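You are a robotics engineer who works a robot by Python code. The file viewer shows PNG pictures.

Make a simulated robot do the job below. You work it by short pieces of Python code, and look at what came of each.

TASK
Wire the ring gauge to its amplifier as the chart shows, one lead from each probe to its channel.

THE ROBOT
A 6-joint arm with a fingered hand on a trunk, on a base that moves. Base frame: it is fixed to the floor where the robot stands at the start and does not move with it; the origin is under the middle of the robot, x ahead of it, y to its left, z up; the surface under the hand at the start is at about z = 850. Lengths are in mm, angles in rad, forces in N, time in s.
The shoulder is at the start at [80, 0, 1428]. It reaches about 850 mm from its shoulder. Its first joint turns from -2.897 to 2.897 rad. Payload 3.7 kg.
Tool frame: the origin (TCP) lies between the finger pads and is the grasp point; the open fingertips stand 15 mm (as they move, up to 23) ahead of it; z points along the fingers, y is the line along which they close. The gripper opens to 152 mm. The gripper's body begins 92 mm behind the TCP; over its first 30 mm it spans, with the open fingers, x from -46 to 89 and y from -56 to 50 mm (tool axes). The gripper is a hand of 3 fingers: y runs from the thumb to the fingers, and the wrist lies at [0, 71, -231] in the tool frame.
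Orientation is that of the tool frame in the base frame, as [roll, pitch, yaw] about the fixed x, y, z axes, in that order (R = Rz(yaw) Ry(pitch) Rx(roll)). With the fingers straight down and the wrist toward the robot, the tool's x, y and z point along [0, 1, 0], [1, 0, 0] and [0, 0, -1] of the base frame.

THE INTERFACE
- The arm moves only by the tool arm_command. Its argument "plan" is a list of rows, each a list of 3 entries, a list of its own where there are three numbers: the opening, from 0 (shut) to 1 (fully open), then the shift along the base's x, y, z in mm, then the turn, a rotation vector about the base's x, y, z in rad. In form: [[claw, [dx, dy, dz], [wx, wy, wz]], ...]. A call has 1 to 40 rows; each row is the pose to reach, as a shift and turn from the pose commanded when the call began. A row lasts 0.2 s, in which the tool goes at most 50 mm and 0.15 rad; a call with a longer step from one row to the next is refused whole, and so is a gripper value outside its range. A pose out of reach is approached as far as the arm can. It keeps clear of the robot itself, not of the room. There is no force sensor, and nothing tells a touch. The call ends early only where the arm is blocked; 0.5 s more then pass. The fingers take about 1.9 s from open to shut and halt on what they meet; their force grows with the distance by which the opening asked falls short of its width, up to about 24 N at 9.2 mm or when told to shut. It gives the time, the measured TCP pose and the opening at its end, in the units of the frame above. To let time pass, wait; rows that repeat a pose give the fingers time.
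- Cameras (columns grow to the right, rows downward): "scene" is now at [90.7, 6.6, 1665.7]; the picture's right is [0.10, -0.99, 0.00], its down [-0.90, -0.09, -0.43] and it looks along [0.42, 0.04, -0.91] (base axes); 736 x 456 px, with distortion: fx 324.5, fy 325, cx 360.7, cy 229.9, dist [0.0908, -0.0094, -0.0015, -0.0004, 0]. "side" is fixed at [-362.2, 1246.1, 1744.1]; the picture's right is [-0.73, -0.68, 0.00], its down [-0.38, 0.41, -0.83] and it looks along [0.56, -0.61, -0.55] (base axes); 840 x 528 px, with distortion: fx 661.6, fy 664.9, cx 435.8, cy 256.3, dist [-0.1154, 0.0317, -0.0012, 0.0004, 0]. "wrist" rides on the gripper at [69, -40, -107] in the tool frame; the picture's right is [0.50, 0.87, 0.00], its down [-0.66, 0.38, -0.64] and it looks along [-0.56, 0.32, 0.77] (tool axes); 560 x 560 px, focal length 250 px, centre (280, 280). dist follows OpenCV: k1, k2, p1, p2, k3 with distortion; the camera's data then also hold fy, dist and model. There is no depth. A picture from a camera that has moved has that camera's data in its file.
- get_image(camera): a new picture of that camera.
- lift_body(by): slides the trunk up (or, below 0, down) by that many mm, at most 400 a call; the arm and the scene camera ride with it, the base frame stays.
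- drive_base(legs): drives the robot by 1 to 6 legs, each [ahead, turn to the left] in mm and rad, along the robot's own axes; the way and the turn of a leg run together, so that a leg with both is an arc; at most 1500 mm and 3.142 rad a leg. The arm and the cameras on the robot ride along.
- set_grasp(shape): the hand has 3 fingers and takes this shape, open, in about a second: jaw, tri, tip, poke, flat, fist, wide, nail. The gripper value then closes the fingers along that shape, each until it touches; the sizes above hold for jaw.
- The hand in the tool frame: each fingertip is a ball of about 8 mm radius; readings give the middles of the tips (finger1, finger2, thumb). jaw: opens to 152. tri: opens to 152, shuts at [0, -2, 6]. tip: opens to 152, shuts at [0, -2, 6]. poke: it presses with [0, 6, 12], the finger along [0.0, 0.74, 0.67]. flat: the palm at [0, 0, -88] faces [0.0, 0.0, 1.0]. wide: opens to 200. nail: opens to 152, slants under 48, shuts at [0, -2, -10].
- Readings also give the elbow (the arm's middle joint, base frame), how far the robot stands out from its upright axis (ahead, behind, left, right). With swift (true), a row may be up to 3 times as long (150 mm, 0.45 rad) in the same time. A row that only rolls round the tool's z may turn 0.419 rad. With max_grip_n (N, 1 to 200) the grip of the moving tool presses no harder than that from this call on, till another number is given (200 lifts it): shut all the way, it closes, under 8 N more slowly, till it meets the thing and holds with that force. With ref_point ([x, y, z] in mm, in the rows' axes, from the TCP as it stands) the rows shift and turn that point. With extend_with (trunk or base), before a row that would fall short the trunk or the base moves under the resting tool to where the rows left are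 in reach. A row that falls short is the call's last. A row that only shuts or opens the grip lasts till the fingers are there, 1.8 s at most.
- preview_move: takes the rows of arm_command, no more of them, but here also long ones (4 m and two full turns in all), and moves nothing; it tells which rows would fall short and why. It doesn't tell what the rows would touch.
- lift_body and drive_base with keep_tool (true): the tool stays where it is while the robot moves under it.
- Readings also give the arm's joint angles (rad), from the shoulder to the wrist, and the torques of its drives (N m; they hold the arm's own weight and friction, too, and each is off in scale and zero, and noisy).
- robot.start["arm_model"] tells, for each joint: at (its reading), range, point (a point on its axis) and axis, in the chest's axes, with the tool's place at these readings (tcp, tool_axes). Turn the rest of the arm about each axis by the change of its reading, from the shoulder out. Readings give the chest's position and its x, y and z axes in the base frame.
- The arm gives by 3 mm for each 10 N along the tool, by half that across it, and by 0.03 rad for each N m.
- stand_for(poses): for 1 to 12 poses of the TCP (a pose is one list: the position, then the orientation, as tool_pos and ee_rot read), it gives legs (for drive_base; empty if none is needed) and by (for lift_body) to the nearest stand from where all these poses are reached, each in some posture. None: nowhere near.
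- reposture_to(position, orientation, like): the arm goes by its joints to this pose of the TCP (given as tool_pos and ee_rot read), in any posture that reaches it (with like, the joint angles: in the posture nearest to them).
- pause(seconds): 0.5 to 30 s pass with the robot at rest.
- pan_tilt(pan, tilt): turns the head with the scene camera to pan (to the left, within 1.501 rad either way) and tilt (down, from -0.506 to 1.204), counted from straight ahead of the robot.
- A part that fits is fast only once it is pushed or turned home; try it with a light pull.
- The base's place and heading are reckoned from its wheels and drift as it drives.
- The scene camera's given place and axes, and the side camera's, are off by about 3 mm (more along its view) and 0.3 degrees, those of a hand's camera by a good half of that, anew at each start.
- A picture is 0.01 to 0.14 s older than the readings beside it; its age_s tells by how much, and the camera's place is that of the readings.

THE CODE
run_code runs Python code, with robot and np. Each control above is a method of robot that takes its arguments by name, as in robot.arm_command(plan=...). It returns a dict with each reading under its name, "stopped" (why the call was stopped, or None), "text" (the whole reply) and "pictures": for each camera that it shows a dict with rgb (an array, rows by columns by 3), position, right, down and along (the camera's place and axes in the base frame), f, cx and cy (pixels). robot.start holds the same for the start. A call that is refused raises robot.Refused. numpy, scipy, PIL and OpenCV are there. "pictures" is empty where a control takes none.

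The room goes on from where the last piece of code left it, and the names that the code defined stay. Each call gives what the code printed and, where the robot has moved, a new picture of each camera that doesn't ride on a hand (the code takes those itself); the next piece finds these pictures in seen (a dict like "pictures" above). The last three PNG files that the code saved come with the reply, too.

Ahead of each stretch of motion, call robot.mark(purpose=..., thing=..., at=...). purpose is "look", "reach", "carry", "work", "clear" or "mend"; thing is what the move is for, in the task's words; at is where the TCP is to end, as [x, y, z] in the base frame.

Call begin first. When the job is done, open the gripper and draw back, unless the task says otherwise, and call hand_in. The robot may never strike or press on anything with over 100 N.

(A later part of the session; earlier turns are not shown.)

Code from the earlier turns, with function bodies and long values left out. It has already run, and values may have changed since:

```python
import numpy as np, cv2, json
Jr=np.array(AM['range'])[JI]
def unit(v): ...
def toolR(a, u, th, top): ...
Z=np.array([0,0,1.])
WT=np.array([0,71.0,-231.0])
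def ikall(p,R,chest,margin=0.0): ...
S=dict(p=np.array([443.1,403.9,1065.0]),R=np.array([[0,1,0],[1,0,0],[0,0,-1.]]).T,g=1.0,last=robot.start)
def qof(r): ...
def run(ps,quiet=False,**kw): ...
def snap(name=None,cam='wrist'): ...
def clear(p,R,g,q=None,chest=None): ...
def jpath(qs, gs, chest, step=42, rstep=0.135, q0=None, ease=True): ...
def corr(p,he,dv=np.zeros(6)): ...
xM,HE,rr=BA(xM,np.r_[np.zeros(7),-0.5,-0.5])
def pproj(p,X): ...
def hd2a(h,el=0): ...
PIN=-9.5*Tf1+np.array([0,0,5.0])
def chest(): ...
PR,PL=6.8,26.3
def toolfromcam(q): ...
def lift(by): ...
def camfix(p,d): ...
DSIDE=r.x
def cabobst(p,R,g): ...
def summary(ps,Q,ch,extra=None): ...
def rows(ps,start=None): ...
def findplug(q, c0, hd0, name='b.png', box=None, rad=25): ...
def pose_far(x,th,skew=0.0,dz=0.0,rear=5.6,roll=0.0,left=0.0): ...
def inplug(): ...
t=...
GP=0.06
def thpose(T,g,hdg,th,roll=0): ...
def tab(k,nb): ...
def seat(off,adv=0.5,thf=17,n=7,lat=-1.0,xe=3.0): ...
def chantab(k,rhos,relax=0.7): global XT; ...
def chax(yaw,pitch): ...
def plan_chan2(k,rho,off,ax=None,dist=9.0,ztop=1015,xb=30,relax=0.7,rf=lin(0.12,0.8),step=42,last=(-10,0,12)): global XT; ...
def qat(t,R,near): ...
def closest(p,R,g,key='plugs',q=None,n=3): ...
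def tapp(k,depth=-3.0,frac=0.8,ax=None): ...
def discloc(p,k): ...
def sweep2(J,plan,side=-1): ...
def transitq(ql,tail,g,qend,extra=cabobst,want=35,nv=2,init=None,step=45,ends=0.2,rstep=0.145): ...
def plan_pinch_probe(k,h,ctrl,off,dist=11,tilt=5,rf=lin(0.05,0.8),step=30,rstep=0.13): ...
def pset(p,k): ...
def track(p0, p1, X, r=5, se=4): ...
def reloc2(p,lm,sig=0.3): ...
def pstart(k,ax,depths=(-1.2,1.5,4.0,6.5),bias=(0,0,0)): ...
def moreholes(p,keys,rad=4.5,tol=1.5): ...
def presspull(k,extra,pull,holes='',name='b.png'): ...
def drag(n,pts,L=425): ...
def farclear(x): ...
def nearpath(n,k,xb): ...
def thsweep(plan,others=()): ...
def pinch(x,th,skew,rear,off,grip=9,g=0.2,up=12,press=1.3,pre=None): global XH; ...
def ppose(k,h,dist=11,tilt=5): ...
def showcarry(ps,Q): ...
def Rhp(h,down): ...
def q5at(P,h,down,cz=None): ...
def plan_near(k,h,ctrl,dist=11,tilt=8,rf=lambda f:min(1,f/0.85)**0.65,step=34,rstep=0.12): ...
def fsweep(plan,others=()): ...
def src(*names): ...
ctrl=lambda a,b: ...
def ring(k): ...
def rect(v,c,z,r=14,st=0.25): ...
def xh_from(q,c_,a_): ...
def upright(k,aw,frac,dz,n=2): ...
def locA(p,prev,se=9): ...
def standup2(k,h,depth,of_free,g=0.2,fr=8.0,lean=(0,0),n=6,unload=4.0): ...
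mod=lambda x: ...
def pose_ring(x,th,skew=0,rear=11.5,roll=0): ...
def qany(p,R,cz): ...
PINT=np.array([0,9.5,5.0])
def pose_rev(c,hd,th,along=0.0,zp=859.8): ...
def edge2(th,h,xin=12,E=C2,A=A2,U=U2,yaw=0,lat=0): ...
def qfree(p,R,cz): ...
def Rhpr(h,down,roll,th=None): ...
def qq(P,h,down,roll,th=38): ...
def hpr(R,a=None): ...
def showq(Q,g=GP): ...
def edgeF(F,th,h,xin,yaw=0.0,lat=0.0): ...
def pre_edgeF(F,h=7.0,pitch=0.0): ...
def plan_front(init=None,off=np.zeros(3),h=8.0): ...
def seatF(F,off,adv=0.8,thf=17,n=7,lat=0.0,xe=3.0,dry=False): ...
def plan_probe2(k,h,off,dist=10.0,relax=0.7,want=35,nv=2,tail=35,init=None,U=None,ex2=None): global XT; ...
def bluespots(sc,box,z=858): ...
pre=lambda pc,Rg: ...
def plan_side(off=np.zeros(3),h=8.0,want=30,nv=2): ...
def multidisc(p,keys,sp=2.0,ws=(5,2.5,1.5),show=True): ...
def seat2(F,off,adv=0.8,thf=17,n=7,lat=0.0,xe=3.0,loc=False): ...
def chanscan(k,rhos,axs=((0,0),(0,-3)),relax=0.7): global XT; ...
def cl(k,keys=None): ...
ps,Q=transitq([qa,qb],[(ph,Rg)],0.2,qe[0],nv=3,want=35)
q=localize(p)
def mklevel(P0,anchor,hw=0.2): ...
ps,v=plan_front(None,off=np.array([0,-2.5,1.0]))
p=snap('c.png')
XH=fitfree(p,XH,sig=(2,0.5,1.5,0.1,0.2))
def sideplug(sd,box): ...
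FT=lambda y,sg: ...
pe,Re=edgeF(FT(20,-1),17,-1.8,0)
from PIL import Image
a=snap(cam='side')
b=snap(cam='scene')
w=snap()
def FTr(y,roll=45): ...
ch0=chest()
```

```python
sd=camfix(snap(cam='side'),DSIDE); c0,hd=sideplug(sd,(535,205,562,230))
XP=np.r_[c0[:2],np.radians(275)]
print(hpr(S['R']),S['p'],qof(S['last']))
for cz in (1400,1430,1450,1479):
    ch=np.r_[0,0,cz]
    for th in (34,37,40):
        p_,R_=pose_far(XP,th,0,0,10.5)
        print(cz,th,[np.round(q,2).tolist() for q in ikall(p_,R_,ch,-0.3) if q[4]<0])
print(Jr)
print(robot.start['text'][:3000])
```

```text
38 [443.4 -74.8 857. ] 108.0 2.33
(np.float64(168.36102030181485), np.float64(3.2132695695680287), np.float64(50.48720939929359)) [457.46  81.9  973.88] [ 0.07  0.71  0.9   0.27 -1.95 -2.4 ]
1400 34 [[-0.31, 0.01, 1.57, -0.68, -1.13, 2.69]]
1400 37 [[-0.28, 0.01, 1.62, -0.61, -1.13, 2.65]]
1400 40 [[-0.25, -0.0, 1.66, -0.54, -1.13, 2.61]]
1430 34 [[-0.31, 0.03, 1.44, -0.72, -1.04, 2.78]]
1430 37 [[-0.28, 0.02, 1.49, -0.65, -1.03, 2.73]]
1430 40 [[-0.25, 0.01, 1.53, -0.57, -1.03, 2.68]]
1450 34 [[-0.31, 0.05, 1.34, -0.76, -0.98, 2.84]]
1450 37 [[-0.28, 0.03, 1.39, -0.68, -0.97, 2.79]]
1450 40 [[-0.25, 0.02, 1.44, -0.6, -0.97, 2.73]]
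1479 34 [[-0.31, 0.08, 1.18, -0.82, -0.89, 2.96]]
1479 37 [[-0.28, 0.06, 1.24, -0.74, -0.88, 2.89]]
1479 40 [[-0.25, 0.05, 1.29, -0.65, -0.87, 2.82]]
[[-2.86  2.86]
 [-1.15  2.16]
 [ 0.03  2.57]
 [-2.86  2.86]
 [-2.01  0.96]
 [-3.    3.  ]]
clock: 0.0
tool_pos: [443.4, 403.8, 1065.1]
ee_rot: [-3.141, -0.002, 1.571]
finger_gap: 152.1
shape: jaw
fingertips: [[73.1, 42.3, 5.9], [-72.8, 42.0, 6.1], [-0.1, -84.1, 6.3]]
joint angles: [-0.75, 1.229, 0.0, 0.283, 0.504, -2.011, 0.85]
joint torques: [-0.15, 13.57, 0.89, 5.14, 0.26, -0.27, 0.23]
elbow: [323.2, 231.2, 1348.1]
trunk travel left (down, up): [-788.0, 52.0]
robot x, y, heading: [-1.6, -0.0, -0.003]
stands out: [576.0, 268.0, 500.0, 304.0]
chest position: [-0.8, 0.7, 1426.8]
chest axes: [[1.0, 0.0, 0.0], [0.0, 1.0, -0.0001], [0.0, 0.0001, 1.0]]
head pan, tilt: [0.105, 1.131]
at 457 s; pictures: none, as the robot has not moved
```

```python
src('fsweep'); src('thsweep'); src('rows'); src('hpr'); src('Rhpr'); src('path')
def prevq(qs,ch,dz=0):
    ps,Q=jpath(qs,[GP]*len(qs),ch,step=90,rstep=0.3)
    ps=[(p_+Z*dz,R_,g_) for p_,R_,g_ in ps]
    return robot.preview_move(plan=rows(ps))['text']
ch=np.r_[0,0,1430.]
for y in (30,50):
    qs=[]
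    p_,R_=pose_far(np.r_[300,-15,np.radians(232)],37,0,0,10.5); qs.append([q for q in ikall(p_,R_,ch,-0.3) if q[4]<0][0])
    for th,h in ((38,18),(28,4),(17,-1.8)):
        p_,R_=edgeF(FTr(y),th,h,13); qs.append([q for q in ikall(p_,R_,ch,-0.2) if q[4]<0][0]); print({k:round(v,1) for k,v in clear(p_,R_,GP,qs[-1],ch).items() if v<60})
    print(np.round(qs,2)); print(prevq(qs,chest())[:600])
for cz in (1400,1430,1479):
    ch=np.r_[0,0,cz]
    for th in (25,30,37):
        print(cz,th,[(hd,[round(q[5],2) for q in ikall(*pose_far(np.r_[XP[:2],np.radians(hd)],th,0,0,10.5),ch,-0.3) if q[4]<0]) for hd in (225,235,245,255,265)])
```

```text
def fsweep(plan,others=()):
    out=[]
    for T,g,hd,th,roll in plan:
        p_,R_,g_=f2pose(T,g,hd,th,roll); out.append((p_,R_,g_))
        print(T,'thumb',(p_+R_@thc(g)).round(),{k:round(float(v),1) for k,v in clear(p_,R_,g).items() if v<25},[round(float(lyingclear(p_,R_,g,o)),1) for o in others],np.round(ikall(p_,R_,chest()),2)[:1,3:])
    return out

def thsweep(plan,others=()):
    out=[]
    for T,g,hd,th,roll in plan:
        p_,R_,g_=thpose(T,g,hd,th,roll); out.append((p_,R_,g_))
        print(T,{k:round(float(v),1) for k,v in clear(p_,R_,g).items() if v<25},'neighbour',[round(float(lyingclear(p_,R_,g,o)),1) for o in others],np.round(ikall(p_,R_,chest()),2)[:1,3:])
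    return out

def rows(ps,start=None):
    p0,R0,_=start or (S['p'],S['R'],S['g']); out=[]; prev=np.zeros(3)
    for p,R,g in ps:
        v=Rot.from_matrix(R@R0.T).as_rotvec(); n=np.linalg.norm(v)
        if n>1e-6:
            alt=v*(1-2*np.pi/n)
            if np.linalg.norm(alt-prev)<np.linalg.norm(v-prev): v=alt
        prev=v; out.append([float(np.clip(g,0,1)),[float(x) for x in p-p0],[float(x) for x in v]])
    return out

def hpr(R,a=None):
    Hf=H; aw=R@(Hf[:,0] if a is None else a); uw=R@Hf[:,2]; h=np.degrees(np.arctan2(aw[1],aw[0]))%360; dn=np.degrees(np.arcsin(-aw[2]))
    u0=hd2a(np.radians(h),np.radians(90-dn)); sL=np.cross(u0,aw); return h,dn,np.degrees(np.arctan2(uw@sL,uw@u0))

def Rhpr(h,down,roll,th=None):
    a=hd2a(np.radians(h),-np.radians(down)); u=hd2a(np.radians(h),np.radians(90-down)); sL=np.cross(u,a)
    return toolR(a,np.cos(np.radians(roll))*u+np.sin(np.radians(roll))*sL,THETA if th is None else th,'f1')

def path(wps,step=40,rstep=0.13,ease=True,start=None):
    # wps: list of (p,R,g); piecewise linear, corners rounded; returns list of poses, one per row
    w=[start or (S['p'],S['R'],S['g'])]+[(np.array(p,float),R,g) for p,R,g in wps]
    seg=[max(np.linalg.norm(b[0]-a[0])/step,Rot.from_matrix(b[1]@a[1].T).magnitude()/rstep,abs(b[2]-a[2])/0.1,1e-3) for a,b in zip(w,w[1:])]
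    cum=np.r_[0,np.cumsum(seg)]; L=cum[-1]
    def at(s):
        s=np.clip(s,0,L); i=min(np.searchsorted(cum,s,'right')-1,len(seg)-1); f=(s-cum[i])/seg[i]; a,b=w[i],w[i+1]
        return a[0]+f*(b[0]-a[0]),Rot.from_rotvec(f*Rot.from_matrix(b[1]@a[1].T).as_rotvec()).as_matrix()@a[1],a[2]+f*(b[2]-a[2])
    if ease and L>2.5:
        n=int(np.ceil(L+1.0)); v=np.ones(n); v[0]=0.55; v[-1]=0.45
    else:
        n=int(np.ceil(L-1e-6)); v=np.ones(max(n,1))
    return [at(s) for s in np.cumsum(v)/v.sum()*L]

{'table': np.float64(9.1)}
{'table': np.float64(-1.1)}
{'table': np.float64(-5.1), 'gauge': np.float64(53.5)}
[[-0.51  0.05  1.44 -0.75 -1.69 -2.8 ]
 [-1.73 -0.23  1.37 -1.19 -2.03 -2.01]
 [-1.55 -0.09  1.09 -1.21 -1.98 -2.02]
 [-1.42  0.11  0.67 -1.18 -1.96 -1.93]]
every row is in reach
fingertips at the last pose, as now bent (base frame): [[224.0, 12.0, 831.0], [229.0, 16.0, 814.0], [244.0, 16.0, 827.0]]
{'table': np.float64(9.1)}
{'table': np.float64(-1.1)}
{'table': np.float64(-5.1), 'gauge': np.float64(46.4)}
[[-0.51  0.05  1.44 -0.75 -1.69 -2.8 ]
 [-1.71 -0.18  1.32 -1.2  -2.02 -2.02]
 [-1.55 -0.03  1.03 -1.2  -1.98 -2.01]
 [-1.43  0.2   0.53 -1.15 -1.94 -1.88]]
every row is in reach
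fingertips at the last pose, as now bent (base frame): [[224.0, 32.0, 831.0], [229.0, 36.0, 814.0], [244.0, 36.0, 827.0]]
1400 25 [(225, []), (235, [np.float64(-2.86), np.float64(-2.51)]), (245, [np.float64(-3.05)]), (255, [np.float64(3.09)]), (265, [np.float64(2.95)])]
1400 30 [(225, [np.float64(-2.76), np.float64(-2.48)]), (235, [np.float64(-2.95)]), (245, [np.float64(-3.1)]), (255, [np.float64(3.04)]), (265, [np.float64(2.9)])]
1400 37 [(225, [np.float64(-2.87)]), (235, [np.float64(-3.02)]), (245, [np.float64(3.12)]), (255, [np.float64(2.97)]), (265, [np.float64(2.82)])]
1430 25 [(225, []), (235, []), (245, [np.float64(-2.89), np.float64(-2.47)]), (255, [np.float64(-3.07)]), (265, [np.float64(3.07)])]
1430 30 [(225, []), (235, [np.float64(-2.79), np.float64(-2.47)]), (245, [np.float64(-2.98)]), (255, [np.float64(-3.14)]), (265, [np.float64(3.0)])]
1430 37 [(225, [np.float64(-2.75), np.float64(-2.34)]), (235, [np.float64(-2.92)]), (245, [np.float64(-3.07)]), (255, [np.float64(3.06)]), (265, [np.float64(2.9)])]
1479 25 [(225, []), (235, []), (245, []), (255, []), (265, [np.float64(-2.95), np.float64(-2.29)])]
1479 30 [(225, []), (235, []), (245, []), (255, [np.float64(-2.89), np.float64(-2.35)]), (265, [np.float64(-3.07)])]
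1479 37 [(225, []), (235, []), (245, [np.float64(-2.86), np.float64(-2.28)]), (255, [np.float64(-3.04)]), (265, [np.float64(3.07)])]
at 457 s; pictures: scene, side
```

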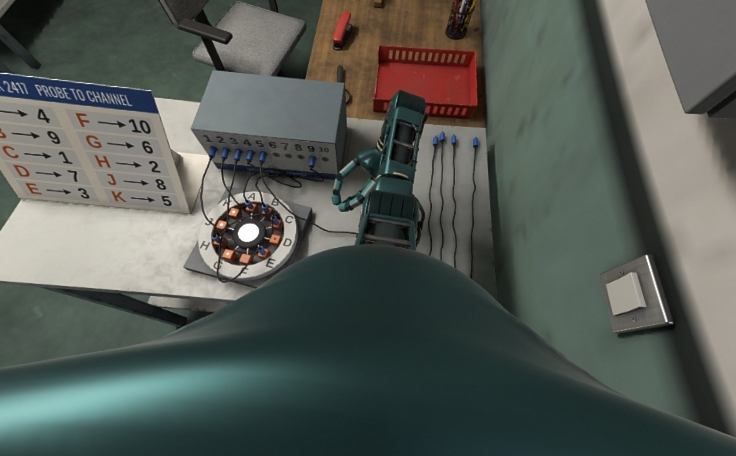

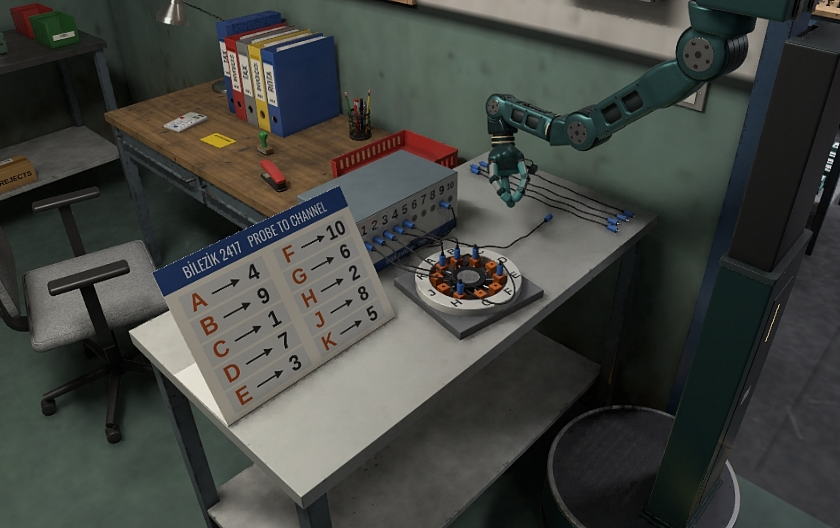

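```python
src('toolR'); print(PIN,PINT); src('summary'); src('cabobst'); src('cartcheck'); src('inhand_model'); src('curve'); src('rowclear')
def pose_th(x,th,skew=0.0,dz=0.0,rear=11.0):
    a=hd2a(x[2]); R=toolR(hd2a(x[2]+np.radians(skew)),Z,th,'th')
    return np.r_[x[:2],859.8+dz]-a*(PL/2-rear)-R@PINT,R
XP=np.r_[443.4,-74.8,np.radians(278)]
for cz in (1399,1430):
  ch=np.r_[0,0,cz]
  for th in (38,45,52):
    for x in (XP,np.r_[350,-45,np.radians(250)],np.r_[275,10,np.radians(230)]):
        p_,R_=pose_th(x,th); s=[q for q in ikall(p_,R_,ch) if q[4]<0]
        print(cz,th,x[:2],np.round(s[:1],2),{k:round(v,1) for k,v in clear(p_,R_,0.15,s[0] if s else None,ch).items() if v<50})
```

```text
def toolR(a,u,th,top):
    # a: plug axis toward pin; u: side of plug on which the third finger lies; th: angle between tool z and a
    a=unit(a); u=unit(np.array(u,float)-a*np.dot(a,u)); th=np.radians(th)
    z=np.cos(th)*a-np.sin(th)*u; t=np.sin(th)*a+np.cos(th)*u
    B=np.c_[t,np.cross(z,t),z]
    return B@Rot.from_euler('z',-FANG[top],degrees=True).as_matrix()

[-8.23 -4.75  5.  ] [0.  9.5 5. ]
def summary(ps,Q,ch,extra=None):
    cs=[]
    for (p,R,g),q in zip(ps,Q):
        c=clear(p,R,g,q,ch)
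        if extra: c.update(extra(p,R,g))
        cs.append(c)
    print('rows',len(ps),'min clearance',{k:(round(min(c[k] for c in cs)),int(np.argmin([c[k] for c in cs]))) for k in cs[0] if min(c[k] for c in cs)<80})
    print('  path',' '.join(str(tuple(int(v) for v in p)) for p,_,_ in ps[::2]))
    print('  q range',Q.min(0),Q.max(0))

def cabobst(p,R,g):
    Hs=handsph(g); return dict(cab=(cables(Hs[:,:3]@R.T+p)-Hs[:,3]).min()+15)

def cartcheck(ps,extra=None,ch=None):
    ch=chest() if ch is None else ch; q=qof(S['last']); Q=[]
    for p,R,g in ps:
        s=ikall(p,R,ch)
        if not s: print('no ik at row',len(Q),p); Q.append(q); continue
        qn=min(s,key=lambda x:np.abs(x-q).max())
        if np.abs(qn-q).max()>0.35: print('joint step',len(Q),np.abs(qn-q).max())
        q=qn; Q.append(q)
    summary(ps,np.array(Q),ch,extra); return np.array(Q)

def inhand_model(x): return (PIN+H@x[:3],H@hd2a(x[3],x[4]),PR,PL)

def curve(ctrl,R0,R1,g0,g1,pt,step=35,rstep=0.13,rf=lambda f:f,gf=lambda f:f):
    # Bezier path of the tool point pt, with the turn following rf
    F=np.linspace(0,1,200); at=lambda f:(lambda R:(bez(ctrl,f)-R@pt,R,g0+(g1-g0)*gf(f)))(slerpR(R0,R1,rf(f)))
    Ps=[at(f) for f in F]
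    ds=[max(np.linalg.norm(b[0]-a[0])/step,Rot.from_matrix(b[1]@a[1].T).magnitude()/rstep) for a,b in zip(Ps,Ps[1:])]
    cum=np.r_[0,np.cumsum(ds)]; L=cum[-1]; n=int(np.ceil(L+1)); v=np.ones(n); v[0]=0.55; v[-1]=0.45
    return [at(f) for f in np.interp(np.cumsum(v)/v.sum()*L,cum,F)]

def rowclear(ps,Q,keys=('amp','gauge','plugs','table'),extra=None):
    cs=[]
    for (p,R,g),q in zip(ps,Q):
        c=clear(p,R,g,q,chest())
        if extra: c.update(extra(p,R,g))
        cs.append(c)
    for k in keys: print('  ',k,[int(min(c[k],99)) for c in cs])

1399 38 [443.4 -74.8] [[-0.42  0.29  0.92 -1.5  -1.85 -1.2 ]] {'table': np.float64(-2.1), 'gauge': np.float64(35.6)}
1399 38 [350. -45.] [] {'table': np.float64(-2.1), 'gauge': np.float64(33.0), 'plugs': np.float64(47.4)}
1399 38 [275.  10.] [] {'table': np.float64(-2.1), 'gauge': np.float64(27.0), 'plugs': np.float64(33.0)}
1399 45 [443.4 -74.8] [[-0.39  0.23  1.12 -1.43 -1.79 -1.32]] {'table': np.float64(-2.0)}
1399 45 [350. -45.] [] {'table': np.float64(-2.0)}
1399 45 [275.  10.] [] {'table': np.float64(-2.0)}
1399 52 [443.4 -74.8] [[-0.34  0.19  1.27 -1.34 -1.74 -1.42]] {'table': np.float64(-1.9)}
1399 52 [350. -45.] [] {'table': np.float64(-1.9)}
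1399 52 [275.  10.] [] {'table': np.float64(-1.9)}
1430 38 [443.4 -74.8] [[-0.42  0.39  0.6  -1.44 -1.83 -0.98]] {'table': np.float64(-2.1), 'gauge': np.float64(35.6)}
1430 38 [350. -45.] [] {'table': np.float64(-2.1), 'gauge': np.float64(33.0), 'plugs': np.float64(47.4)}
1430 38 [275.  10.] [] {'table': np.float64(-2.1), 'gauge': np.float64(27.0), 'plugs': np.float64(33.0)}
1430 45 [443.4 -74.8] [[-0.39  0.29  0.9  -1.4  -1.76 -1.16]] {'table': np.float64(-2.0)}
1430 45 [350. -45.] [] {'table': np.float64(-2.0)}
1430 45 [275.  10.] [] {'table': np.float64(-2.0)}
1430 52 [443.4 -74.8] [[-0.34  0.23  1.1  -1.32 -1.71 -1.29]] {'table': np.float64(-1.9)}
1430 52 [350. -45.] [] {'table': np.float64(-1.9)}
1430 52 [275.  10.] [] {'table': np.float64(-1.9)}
at 457 s; pictures: none, as the robot has not moved
```

```python
ch=np.r_[0,0,1430.]
for xy in ((400,-65),(350,-45),(310,-20),(275,10)):
    for hd in (235,250,265,280):
        x=np.r_[xy,np.radians(hd)]
        a=[[round(q[4],2) for q in ikall(*pose_th(x,th),ch,-0.5) if q[4]<0][:1] for th in (38,52,65,75)]
        b=[np.round(q[4:],2).tolist() for q in ikall(*pose_far(x,37,0,0,10.5),ch,-0.3) if q[4]<0][:1]
        print(xy,hd,'thumb-top q5',[float(v[0]) if v else None for v in a],'standard',b)
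```

```text
(400, -65) 235 thumb-top q5 [None, None, -2.14, -2.11] standard [[-1.44, -2.95]]
(400, -65) 250 thumb-top q5 [None, -2.07, -2.02, -1.97] standard [[-1.33, -3.14]]
(400, -65) 265 thumb-top q5 [-2.0, -1.94, -1.86, -1.81] standard [[-1.2, 2.95]]
(400, -65) 280 thumb-top q5 [-1.89, -1.76, -1.67, -1.62] standard [[-1.03, 2.71]]
(350, -45) 235 thumb-top q5 [None, -2.28, -2.26, -2.2] standard [[-1.55, -2.92]]
(350, -45) 250 thumb-top q5 [None, -2.19, -2.13, -2.06] standard [[-1.44, -3.07]]
(350, -45) 265 thumb-top q5 [-2.15, -2.06, -1.97, -1.9] standard [[-1.3, 3.05]]
(350, -45) 280 thumb-top q5 [-2.02, -1.9, -1.79, -1.71] standard [[-1.13, 2.87]]
(310, -20) 235 thumb-top q5 [None, -2.4, -2.36, -2.29] standard [[-1.65, -2.84]]
(310, -20) 250 thumb-top q5 [-2.32, -2.31, -2.24, -2.16] standard [[-1.54, -2.97]]
(310, -20) 265 thumb-top q5 [-2.27, -2.19, -2.1, -2.01] standard [[-1.42, -3.1]]
(310, -20) 280 thumb-top q5 [-2.17, -2.06, -1.93, -1.83] standard [[-1.27, 3.06]]
(275, 10) 235 thumb-top q5 [-2.38, -2.51, -2.46, -2.39] standard [[-1.75, -2.74]]
(275, 10) 250 thumb-top q5 [-2.44, -2.43, -2.36, -2.28] standard [[-1.66, -2.85]]
(275, 10) 265 thumb-top q5 [-2.39, -2.33, -2.24, -2.14] standard [[-1.55, -2.96]]
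(275, 10) 280 thumb-top q5 [-2.31, -2.22, -2.1, -1.99] standard [[-1.43, -3.05]]
at 457 s; pictures: none, as the robot has not moved
```

```python
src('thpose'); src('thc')
ch=np.r_[0,0,1428.]
for sk in (-6,0,6):
  for roll in (35,45):
    print(sk,roll,[np.round([q for q in ikall(*edgeF(FTr(40,roll),th,h,13,np.radians(-sk)),ch,-0.2) if q[4]<0][0][[2,4]],3).tolist() for th,h in ((37,14),(33,8),(28,4),(18,-1.8))])
for T,hd in (((462,-72,859.5),238),((420,-58,859.5),236),((372,-45,859.5),234),((328,-32,859.5),232)):
    p_,R_,g_=thpose(np.array(T,float),0.22,hd,37,0); s=[q for q in ikall(p_,R_,ch) if q[4]<0]; print(T,p_,np.round(s[:1],2),{k:round(v,1) for k,v in clear(p_,R_,g_,s[0],ch).items() if v<60})
```

```text
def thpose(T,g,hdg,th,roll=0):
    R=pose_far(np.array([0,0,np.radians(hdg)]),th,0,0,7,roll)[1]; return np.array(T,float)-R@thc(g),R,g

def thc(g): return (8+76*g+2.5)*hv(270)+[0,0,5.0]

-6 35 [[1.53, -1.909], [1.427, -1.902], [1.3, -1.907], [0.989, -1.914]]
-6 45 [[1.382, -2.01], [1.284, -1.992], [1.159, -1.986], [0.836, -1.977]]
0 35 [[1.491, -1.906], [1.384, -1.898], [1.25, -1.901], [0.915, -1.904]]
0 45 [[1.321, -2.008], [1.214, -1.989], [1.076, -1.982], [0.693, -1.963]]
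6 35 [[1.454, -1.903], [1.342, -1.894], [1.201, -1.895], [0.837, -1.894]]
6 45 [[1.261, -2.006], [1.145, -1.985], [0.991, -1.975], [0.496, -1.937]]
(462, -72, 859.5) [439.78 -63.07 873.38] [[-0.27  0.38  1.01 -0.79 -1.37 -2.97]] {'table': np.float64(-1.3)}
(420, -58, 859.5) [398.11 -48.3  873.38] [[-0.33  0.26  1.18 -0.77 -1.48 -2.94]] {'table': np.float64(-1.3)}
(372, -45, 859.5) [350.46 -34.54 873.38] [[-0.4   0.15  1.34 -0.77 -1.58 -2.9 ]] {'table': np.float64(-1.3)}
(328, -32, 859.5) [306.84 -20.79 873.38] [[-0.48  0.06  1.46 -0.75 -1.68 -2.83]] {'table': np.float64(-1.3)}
at 457 s; pictures: none, as the robot has not moved
```

```python
p1,R1,g1=thpose(np.array([470,-72,886.]),0.22,236,37,0)
robot.mark(purpose='mend',thing='slipped plug of the lead for K',at=p1.tolist())
lift(29)
q1=[q for q in ikall(p1,R1,chest()) if q[4]<0][0]
ps,Q=jpath([q1],[0.22],chest(),step=40,rstep=0.14); ps[-1]=(p1,R1,0.22); summary(ps,Q,chest(),cabobst)
t=robot.preview_move(plan=rows(ps))['text']; print(t)
assert t.startswith('every')
r=run(ps)
p=snap(); q=corr(p,HE); XP=findplug(q,XP[:2],XP[2],name='b.png'); print(toolfromcam(q)[0]-S['p'])
Image.fromarray(p['rgb']).resize((1120,1120),Image.LANCZOS).save('c.png')
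```

```text
lift 458.3 [460.7, 83.0, 1003.3] err [3.24 1.1  0.42] [0.0, -0.7, 1425.1] None
Traceback (most recent call last):
  File "code461", line 5, in <module>
    q1=[q for q in ikall(p1,R1,chest()) if q[4]<0][0]
       ~~~~~~~~~~~~~~~~~~~~~~~~~~~~~~~~~~~~~~~~~~~^^^
IndexError: list index out of range
at 458 s; pictures: scene, side
```

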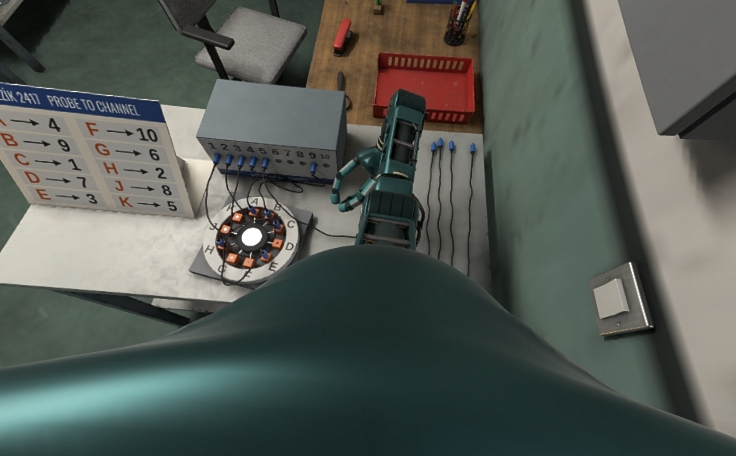

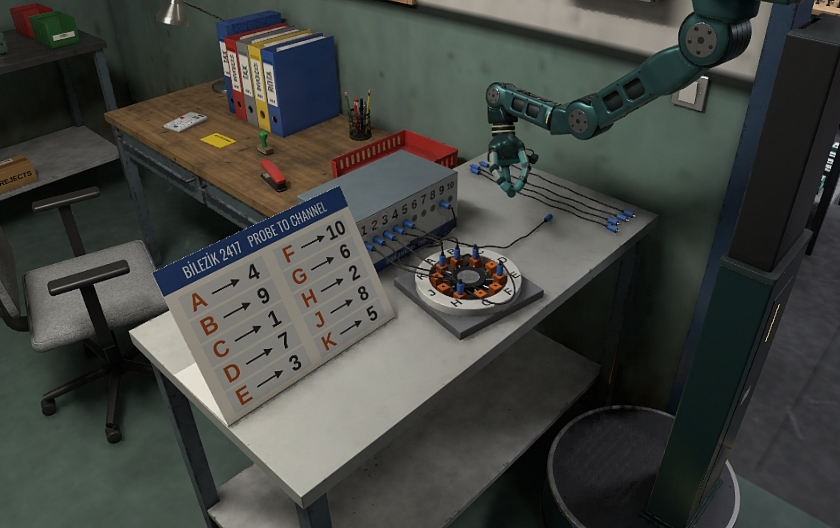

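```python
p1,R1,g1=thpose(np.array([470,-72,886.]),0.22,228,37,0)
robot.mark(purpose='mend',thing='slipped plug of the lead for K',at=p1.tolist())
q1=[q for q in ikall(p1,R1,chest()) if q[4]<0][0]; print(q1)
ps,Q=jpath([q1],[0.22],chest(),step=40,rstep=0.14); ps[-1]=(p1,R1,0.22); summary(ps,Q,chest(),cabobst)
t=robot.preview_move(plan=rows(ps))['text']; print(t)
assert t.startswith('every') and min(clear(p_,R_,g_,q_,chest())['amp'] for (p_,R_,g_),q_ in zip(ps,Q))>20
r=run(ps)
p=snap(); q=corr(p,HE); XP=findplug(q,XP[:2],XP[2],name='b.png'); print(toolfromcam(q)[0]-S['p'])
Image.fromarray(p['rgb']).resize((1120,1120),Image.LANCZOS).save('c.png')
```

```text
[-0.23  0.49  0.93 -0.77 -1.49 -2.89]
rows 11 min clearance {'table': (17, 7), 'amp': (61, 10)}
  path (455, 77, 988) (442, 53, 940) (434, 21, 910) (434, -11, 895) (440, -41, 893) (449, -59, 899)
  q range [-0.23  0.49  0.9  -0.77 -1.93 -2.89] [ 0.05  0.7   0.93  0.2  -1.49 -2.43]
every row is in reach
fingertips at the last pose, as now bent (base frame): [[443.0, -69.0, 907.0], [443.0, -53.0, 892.0], [459.0, -67.0, 892.0]]
t 461.0 tcp [452.9 -58.6 900.2] err [3.23 0.75 0.32] rot mrad [ 0.74  0.58 -1.35] gap 32.4 q [-0.23  0.5   0.92 -0.77 -1.49 -2.89] chest 1425.1 stopped None
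  plug [443.87 -73.65] hd 276.7 (28, 29) 0.17 | free fit [442.83 -73.76 855.69] [274.66  -2.46] sd z 1.2
[1.71 1.86 0.14]
at 461 s; pictures: scene, side, b.png, c.png
```

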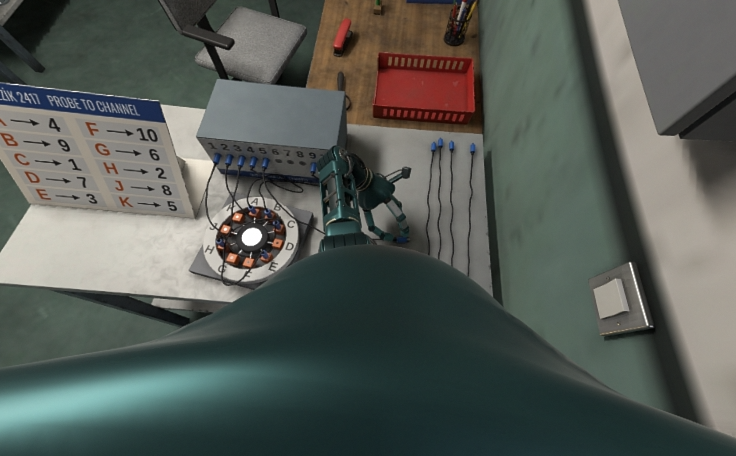

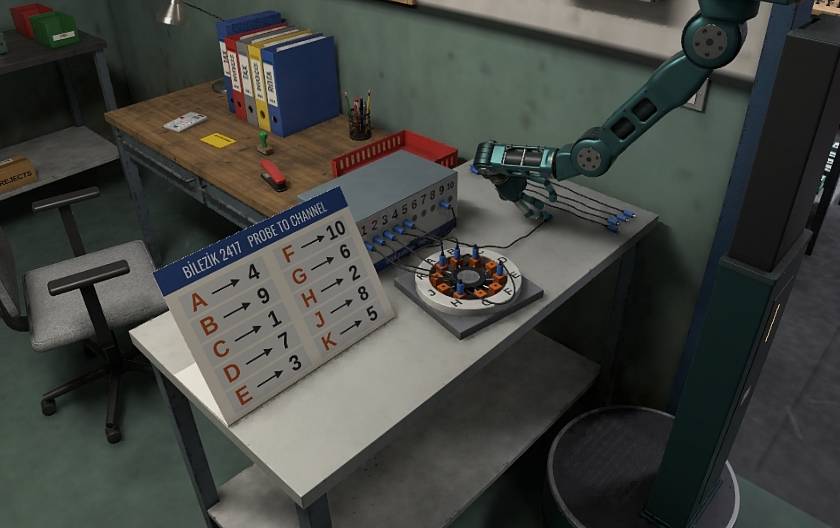

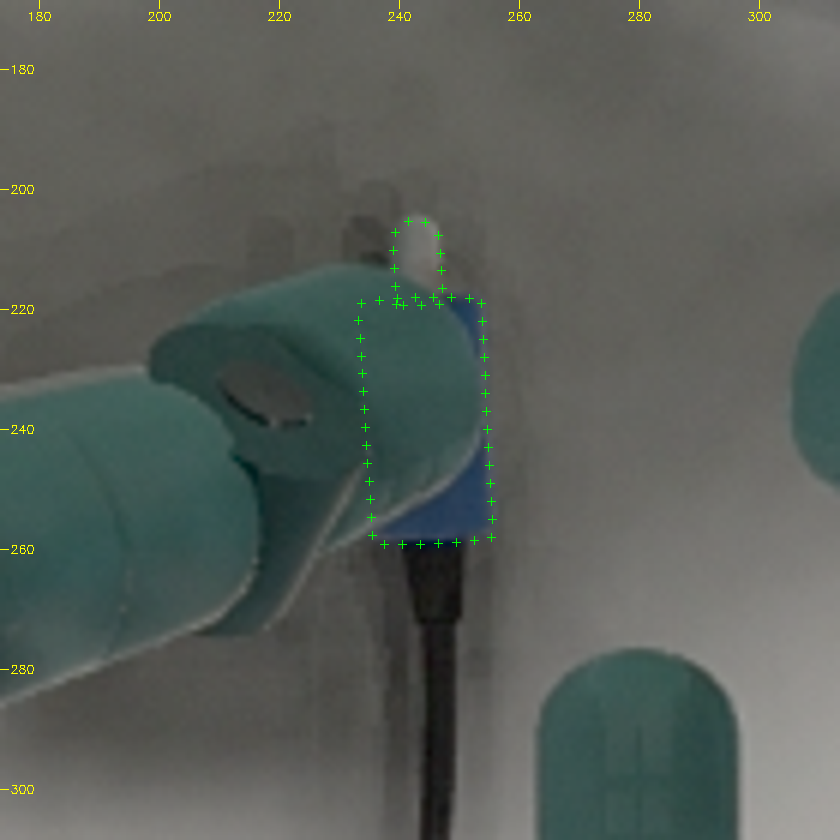

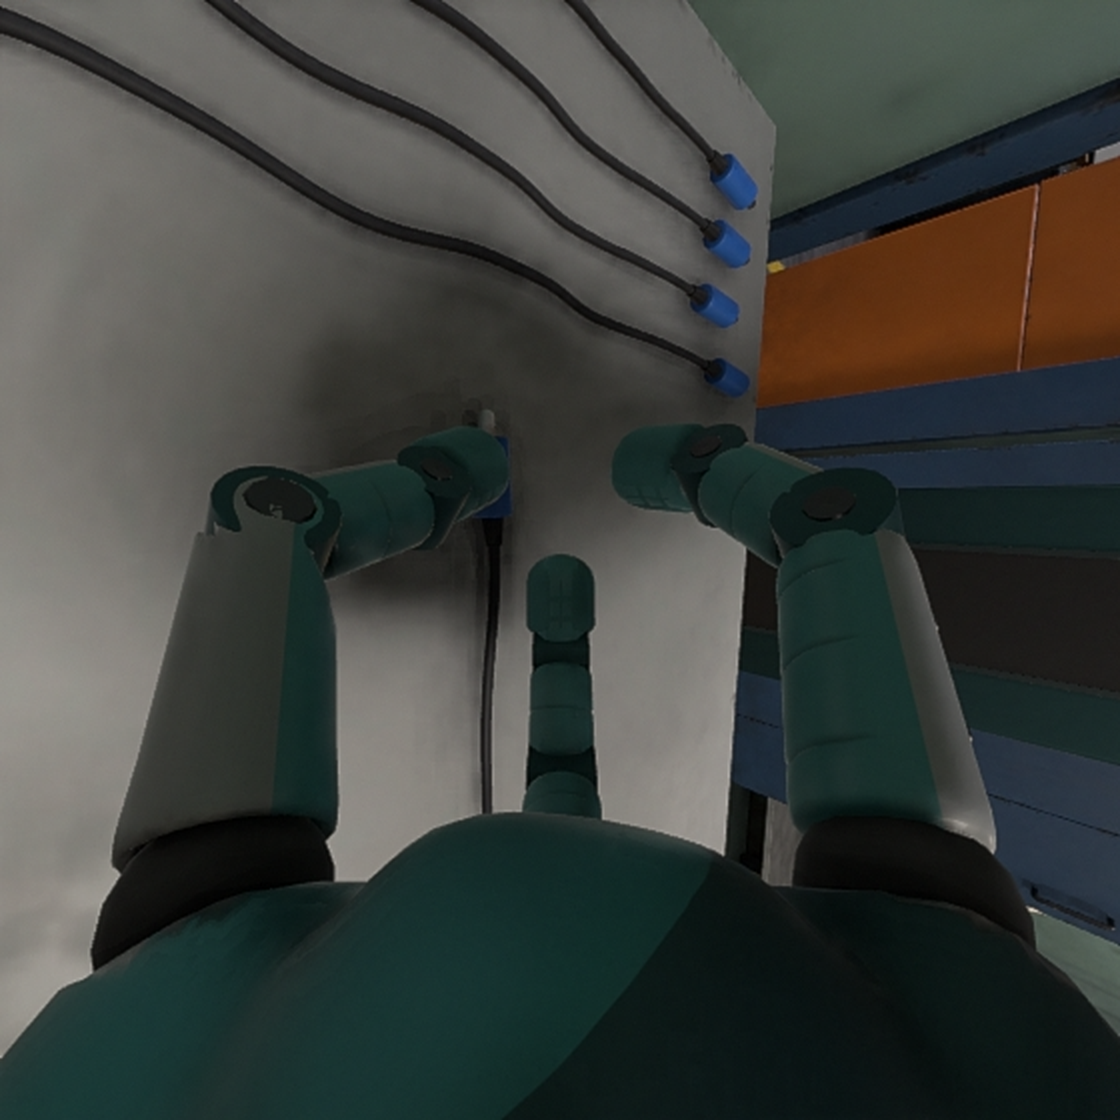

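```python
off=np.array([2.5,1.3,0.2])
plan=[((466,-71,872),228),((464,-71,861),228),((455,-71,860.2),229),((440,-70,860.2),230),((424,-68,860.2),230),((408,-65,860.2),230),((393,-61,860.2),230),((382,-57.5,860.2),230)]
ps=[]
for T,hd in plan:
    p_,R_,g_=thpose(np.array(T,float),0.22,hd,37,0); ps.append((p_-off,R_,g_))
robot.mark(purpose='mend',thing='push the slipped plug toward the table edge',at=(ps[-1][0]+off).tolist())
r=run(ps)
p=snap(); q=corr(p,HE); XP=findplug(q,np.array([366,-56.]),np.radians(258),name='b.png'); print(toolfromcam(q)[0]-S['p'])
Image.fromarray(p['rgb']).resize((1120,1120),Image.LANCZOS).save('c.png')
```

```text
t 463.0 tcp [360.4 -46.9 874.5] err [ 1.66 -0.04  0.62] rot mrad [-0.14 -1.62 -2.18] gap 32.7 q [-0.33  0.19  1.3  -0.76 -1.59 -2.89] chest 1425.2 stopped None
  plug [362.4  -58.61] hd 242.2 (74, 19) 0.137 | free fit [361.59 -58.76 856.07] [242.87   0.87] sd z 0.5
[1.29 0.1  0.41]
at 463 s; pictures: scene, side, b.png, c.png
```

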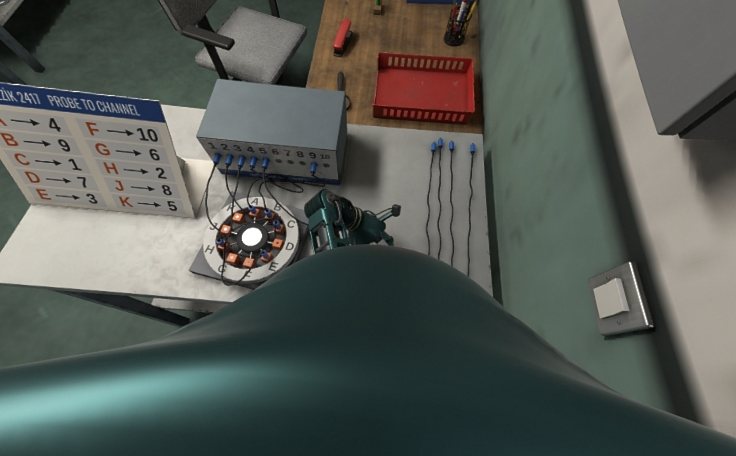

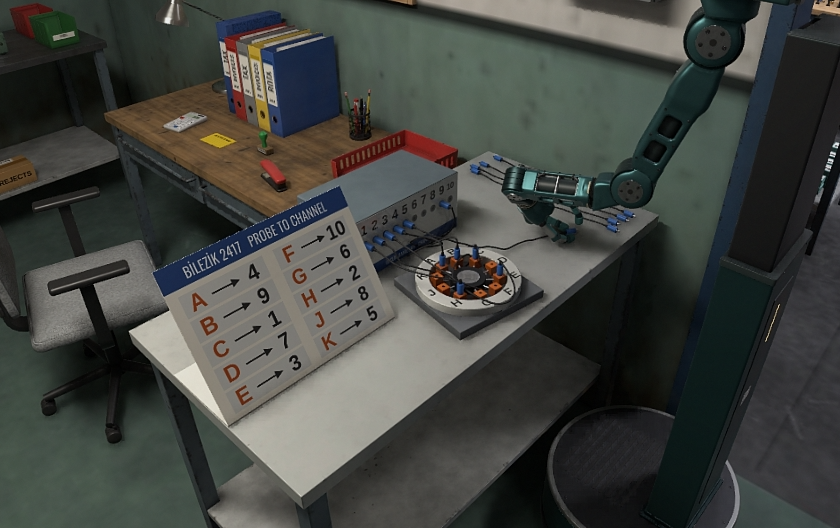

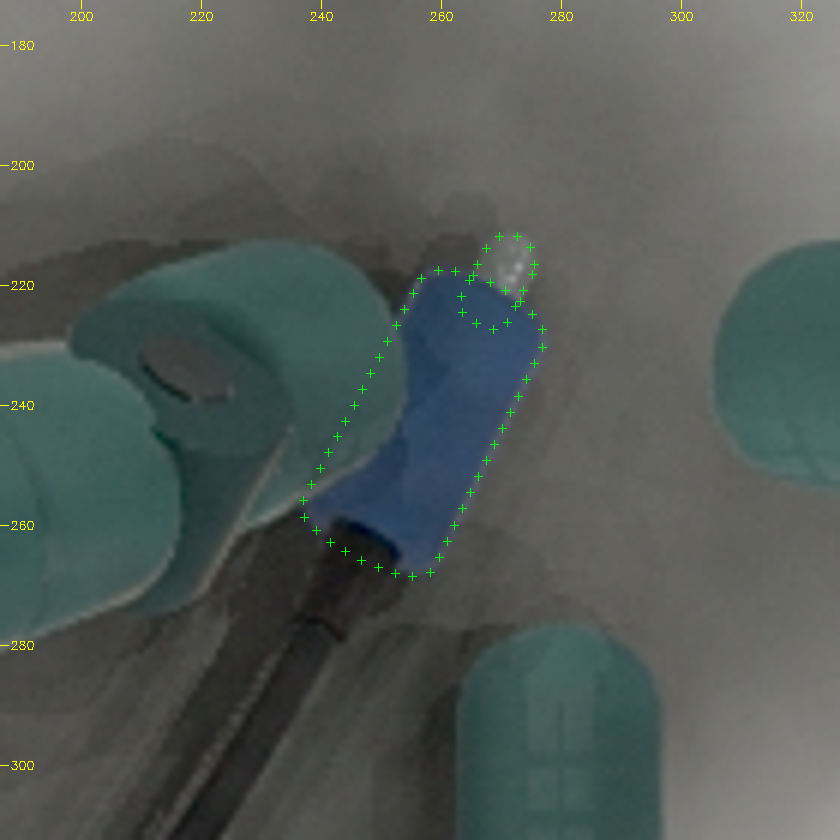

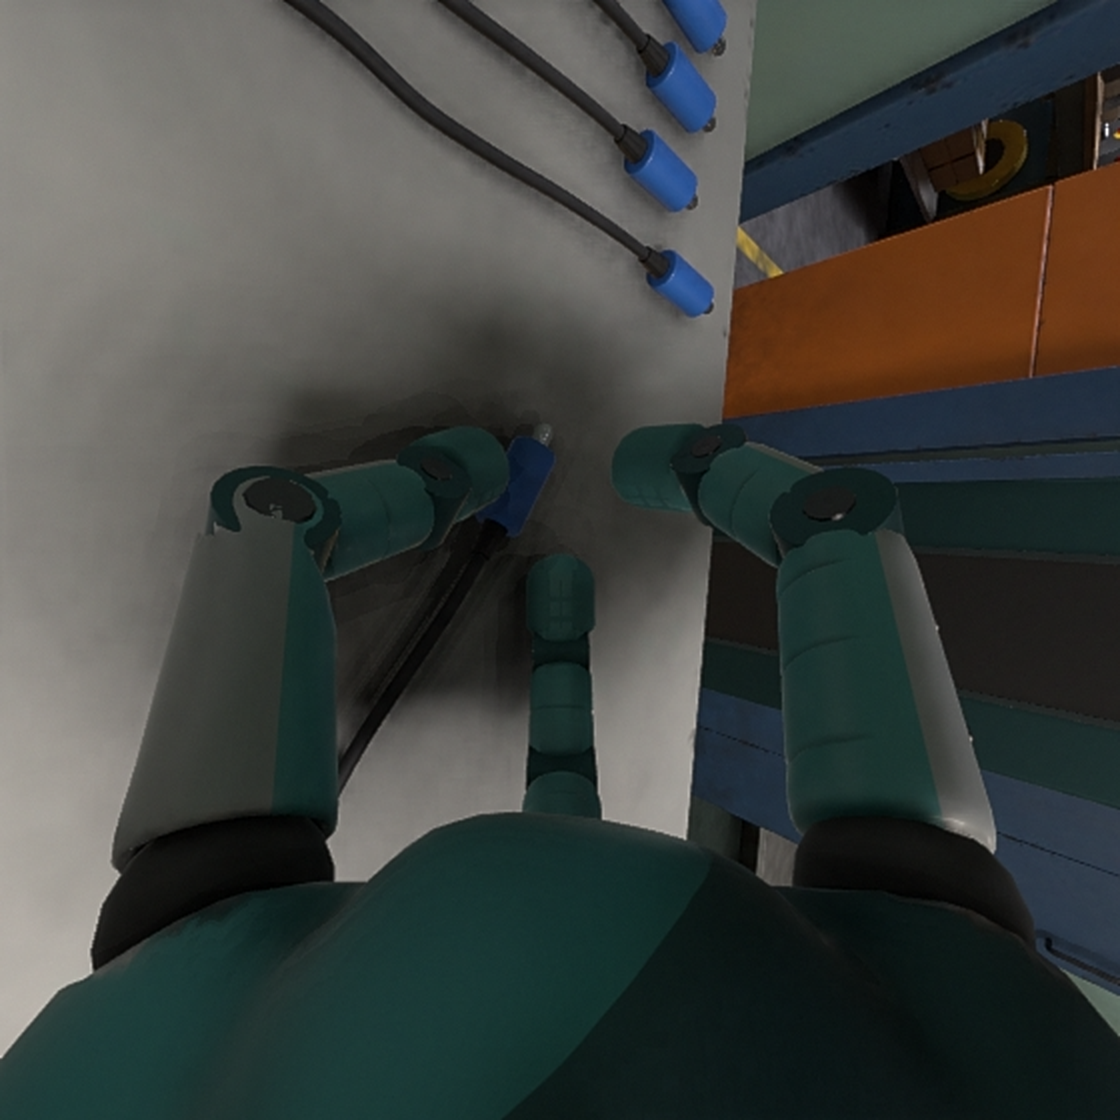

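```python
def tableedge(q,ys,x0=236.0,show=None):
    from scipy.ndimage import map_coordinates as mc
    im=q['rgb'].astype(float); out=[]
    for y in ys:
        xs=np.arange(x0-8,x0+8,0.1); uv=pproj(q,np.c_[xs,np.full(len(xs),y),np.full(len(xs),850.2)])
        if uv.min()<2 or uv.max()>557: continue
        v=np.stack([mc(im[:,:,c],uv[:,::-1].T,order=1) for c in range(3)],1); a,b=v[:15].mean(0),v[-15:].mean(0); d=b-a
        if np.linalg.norm(d)<20: continue
        f=(v-a)@d/(d@d); out.append((y,xs[-1]-np.clip(f,0,1).sum()*0.1))
    return np.array(out)
print(tableedge(q,np.arange(-200,160,20)).round(1).T)
off=np.array([1.5,0.0,0.5])
print([np.round(q_,2) for q_ in ikall(*pose_far(XP,37,-3,0,10.5),chest(),-0.1)])
pinch(XP,37,-3,10.5,off,grip=8,g=0.2,up=8,press=2.0)
```

```text
[[-200.  -180.  -160.  -140.  -120.   -60.   -40.   -20.     0.    20.    40.    60.    80.   100. ]
 [ 237.6  237.2  236.7  236.9  237.2  237.   237.   237.   237.4  236.7  237.2  237.2  237.1  236.8]]
[array([-0.35,  0.12,  1.38, -0.77, -1.49, -3.01])]
t 465.6 tcp [362.  -55.7 875. ] err [ 0.75  2.04 -0.9 ] rot mrad [-0.04 -0.92 -5.55] gap 14.4 q [-0.35  0.12  1.41 -0.77 -1.51 -3.02] chest 1425.1 stopped None
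[[9.4, 5.7, 3.0], [-13.0, 6.5, 5.6], [0.3, -14.4, 5.7]]
  plug [ 6.28  0.09 -3.97] [2.44 0.73] (50, 32) 0.134 | at tip plane: t -14.6 s -0.3 from rear 3.8 tilt to z 37.8
  along, up [6.2 4. ]
at 466 s; pictures: scene, side, c.png, b.png
```

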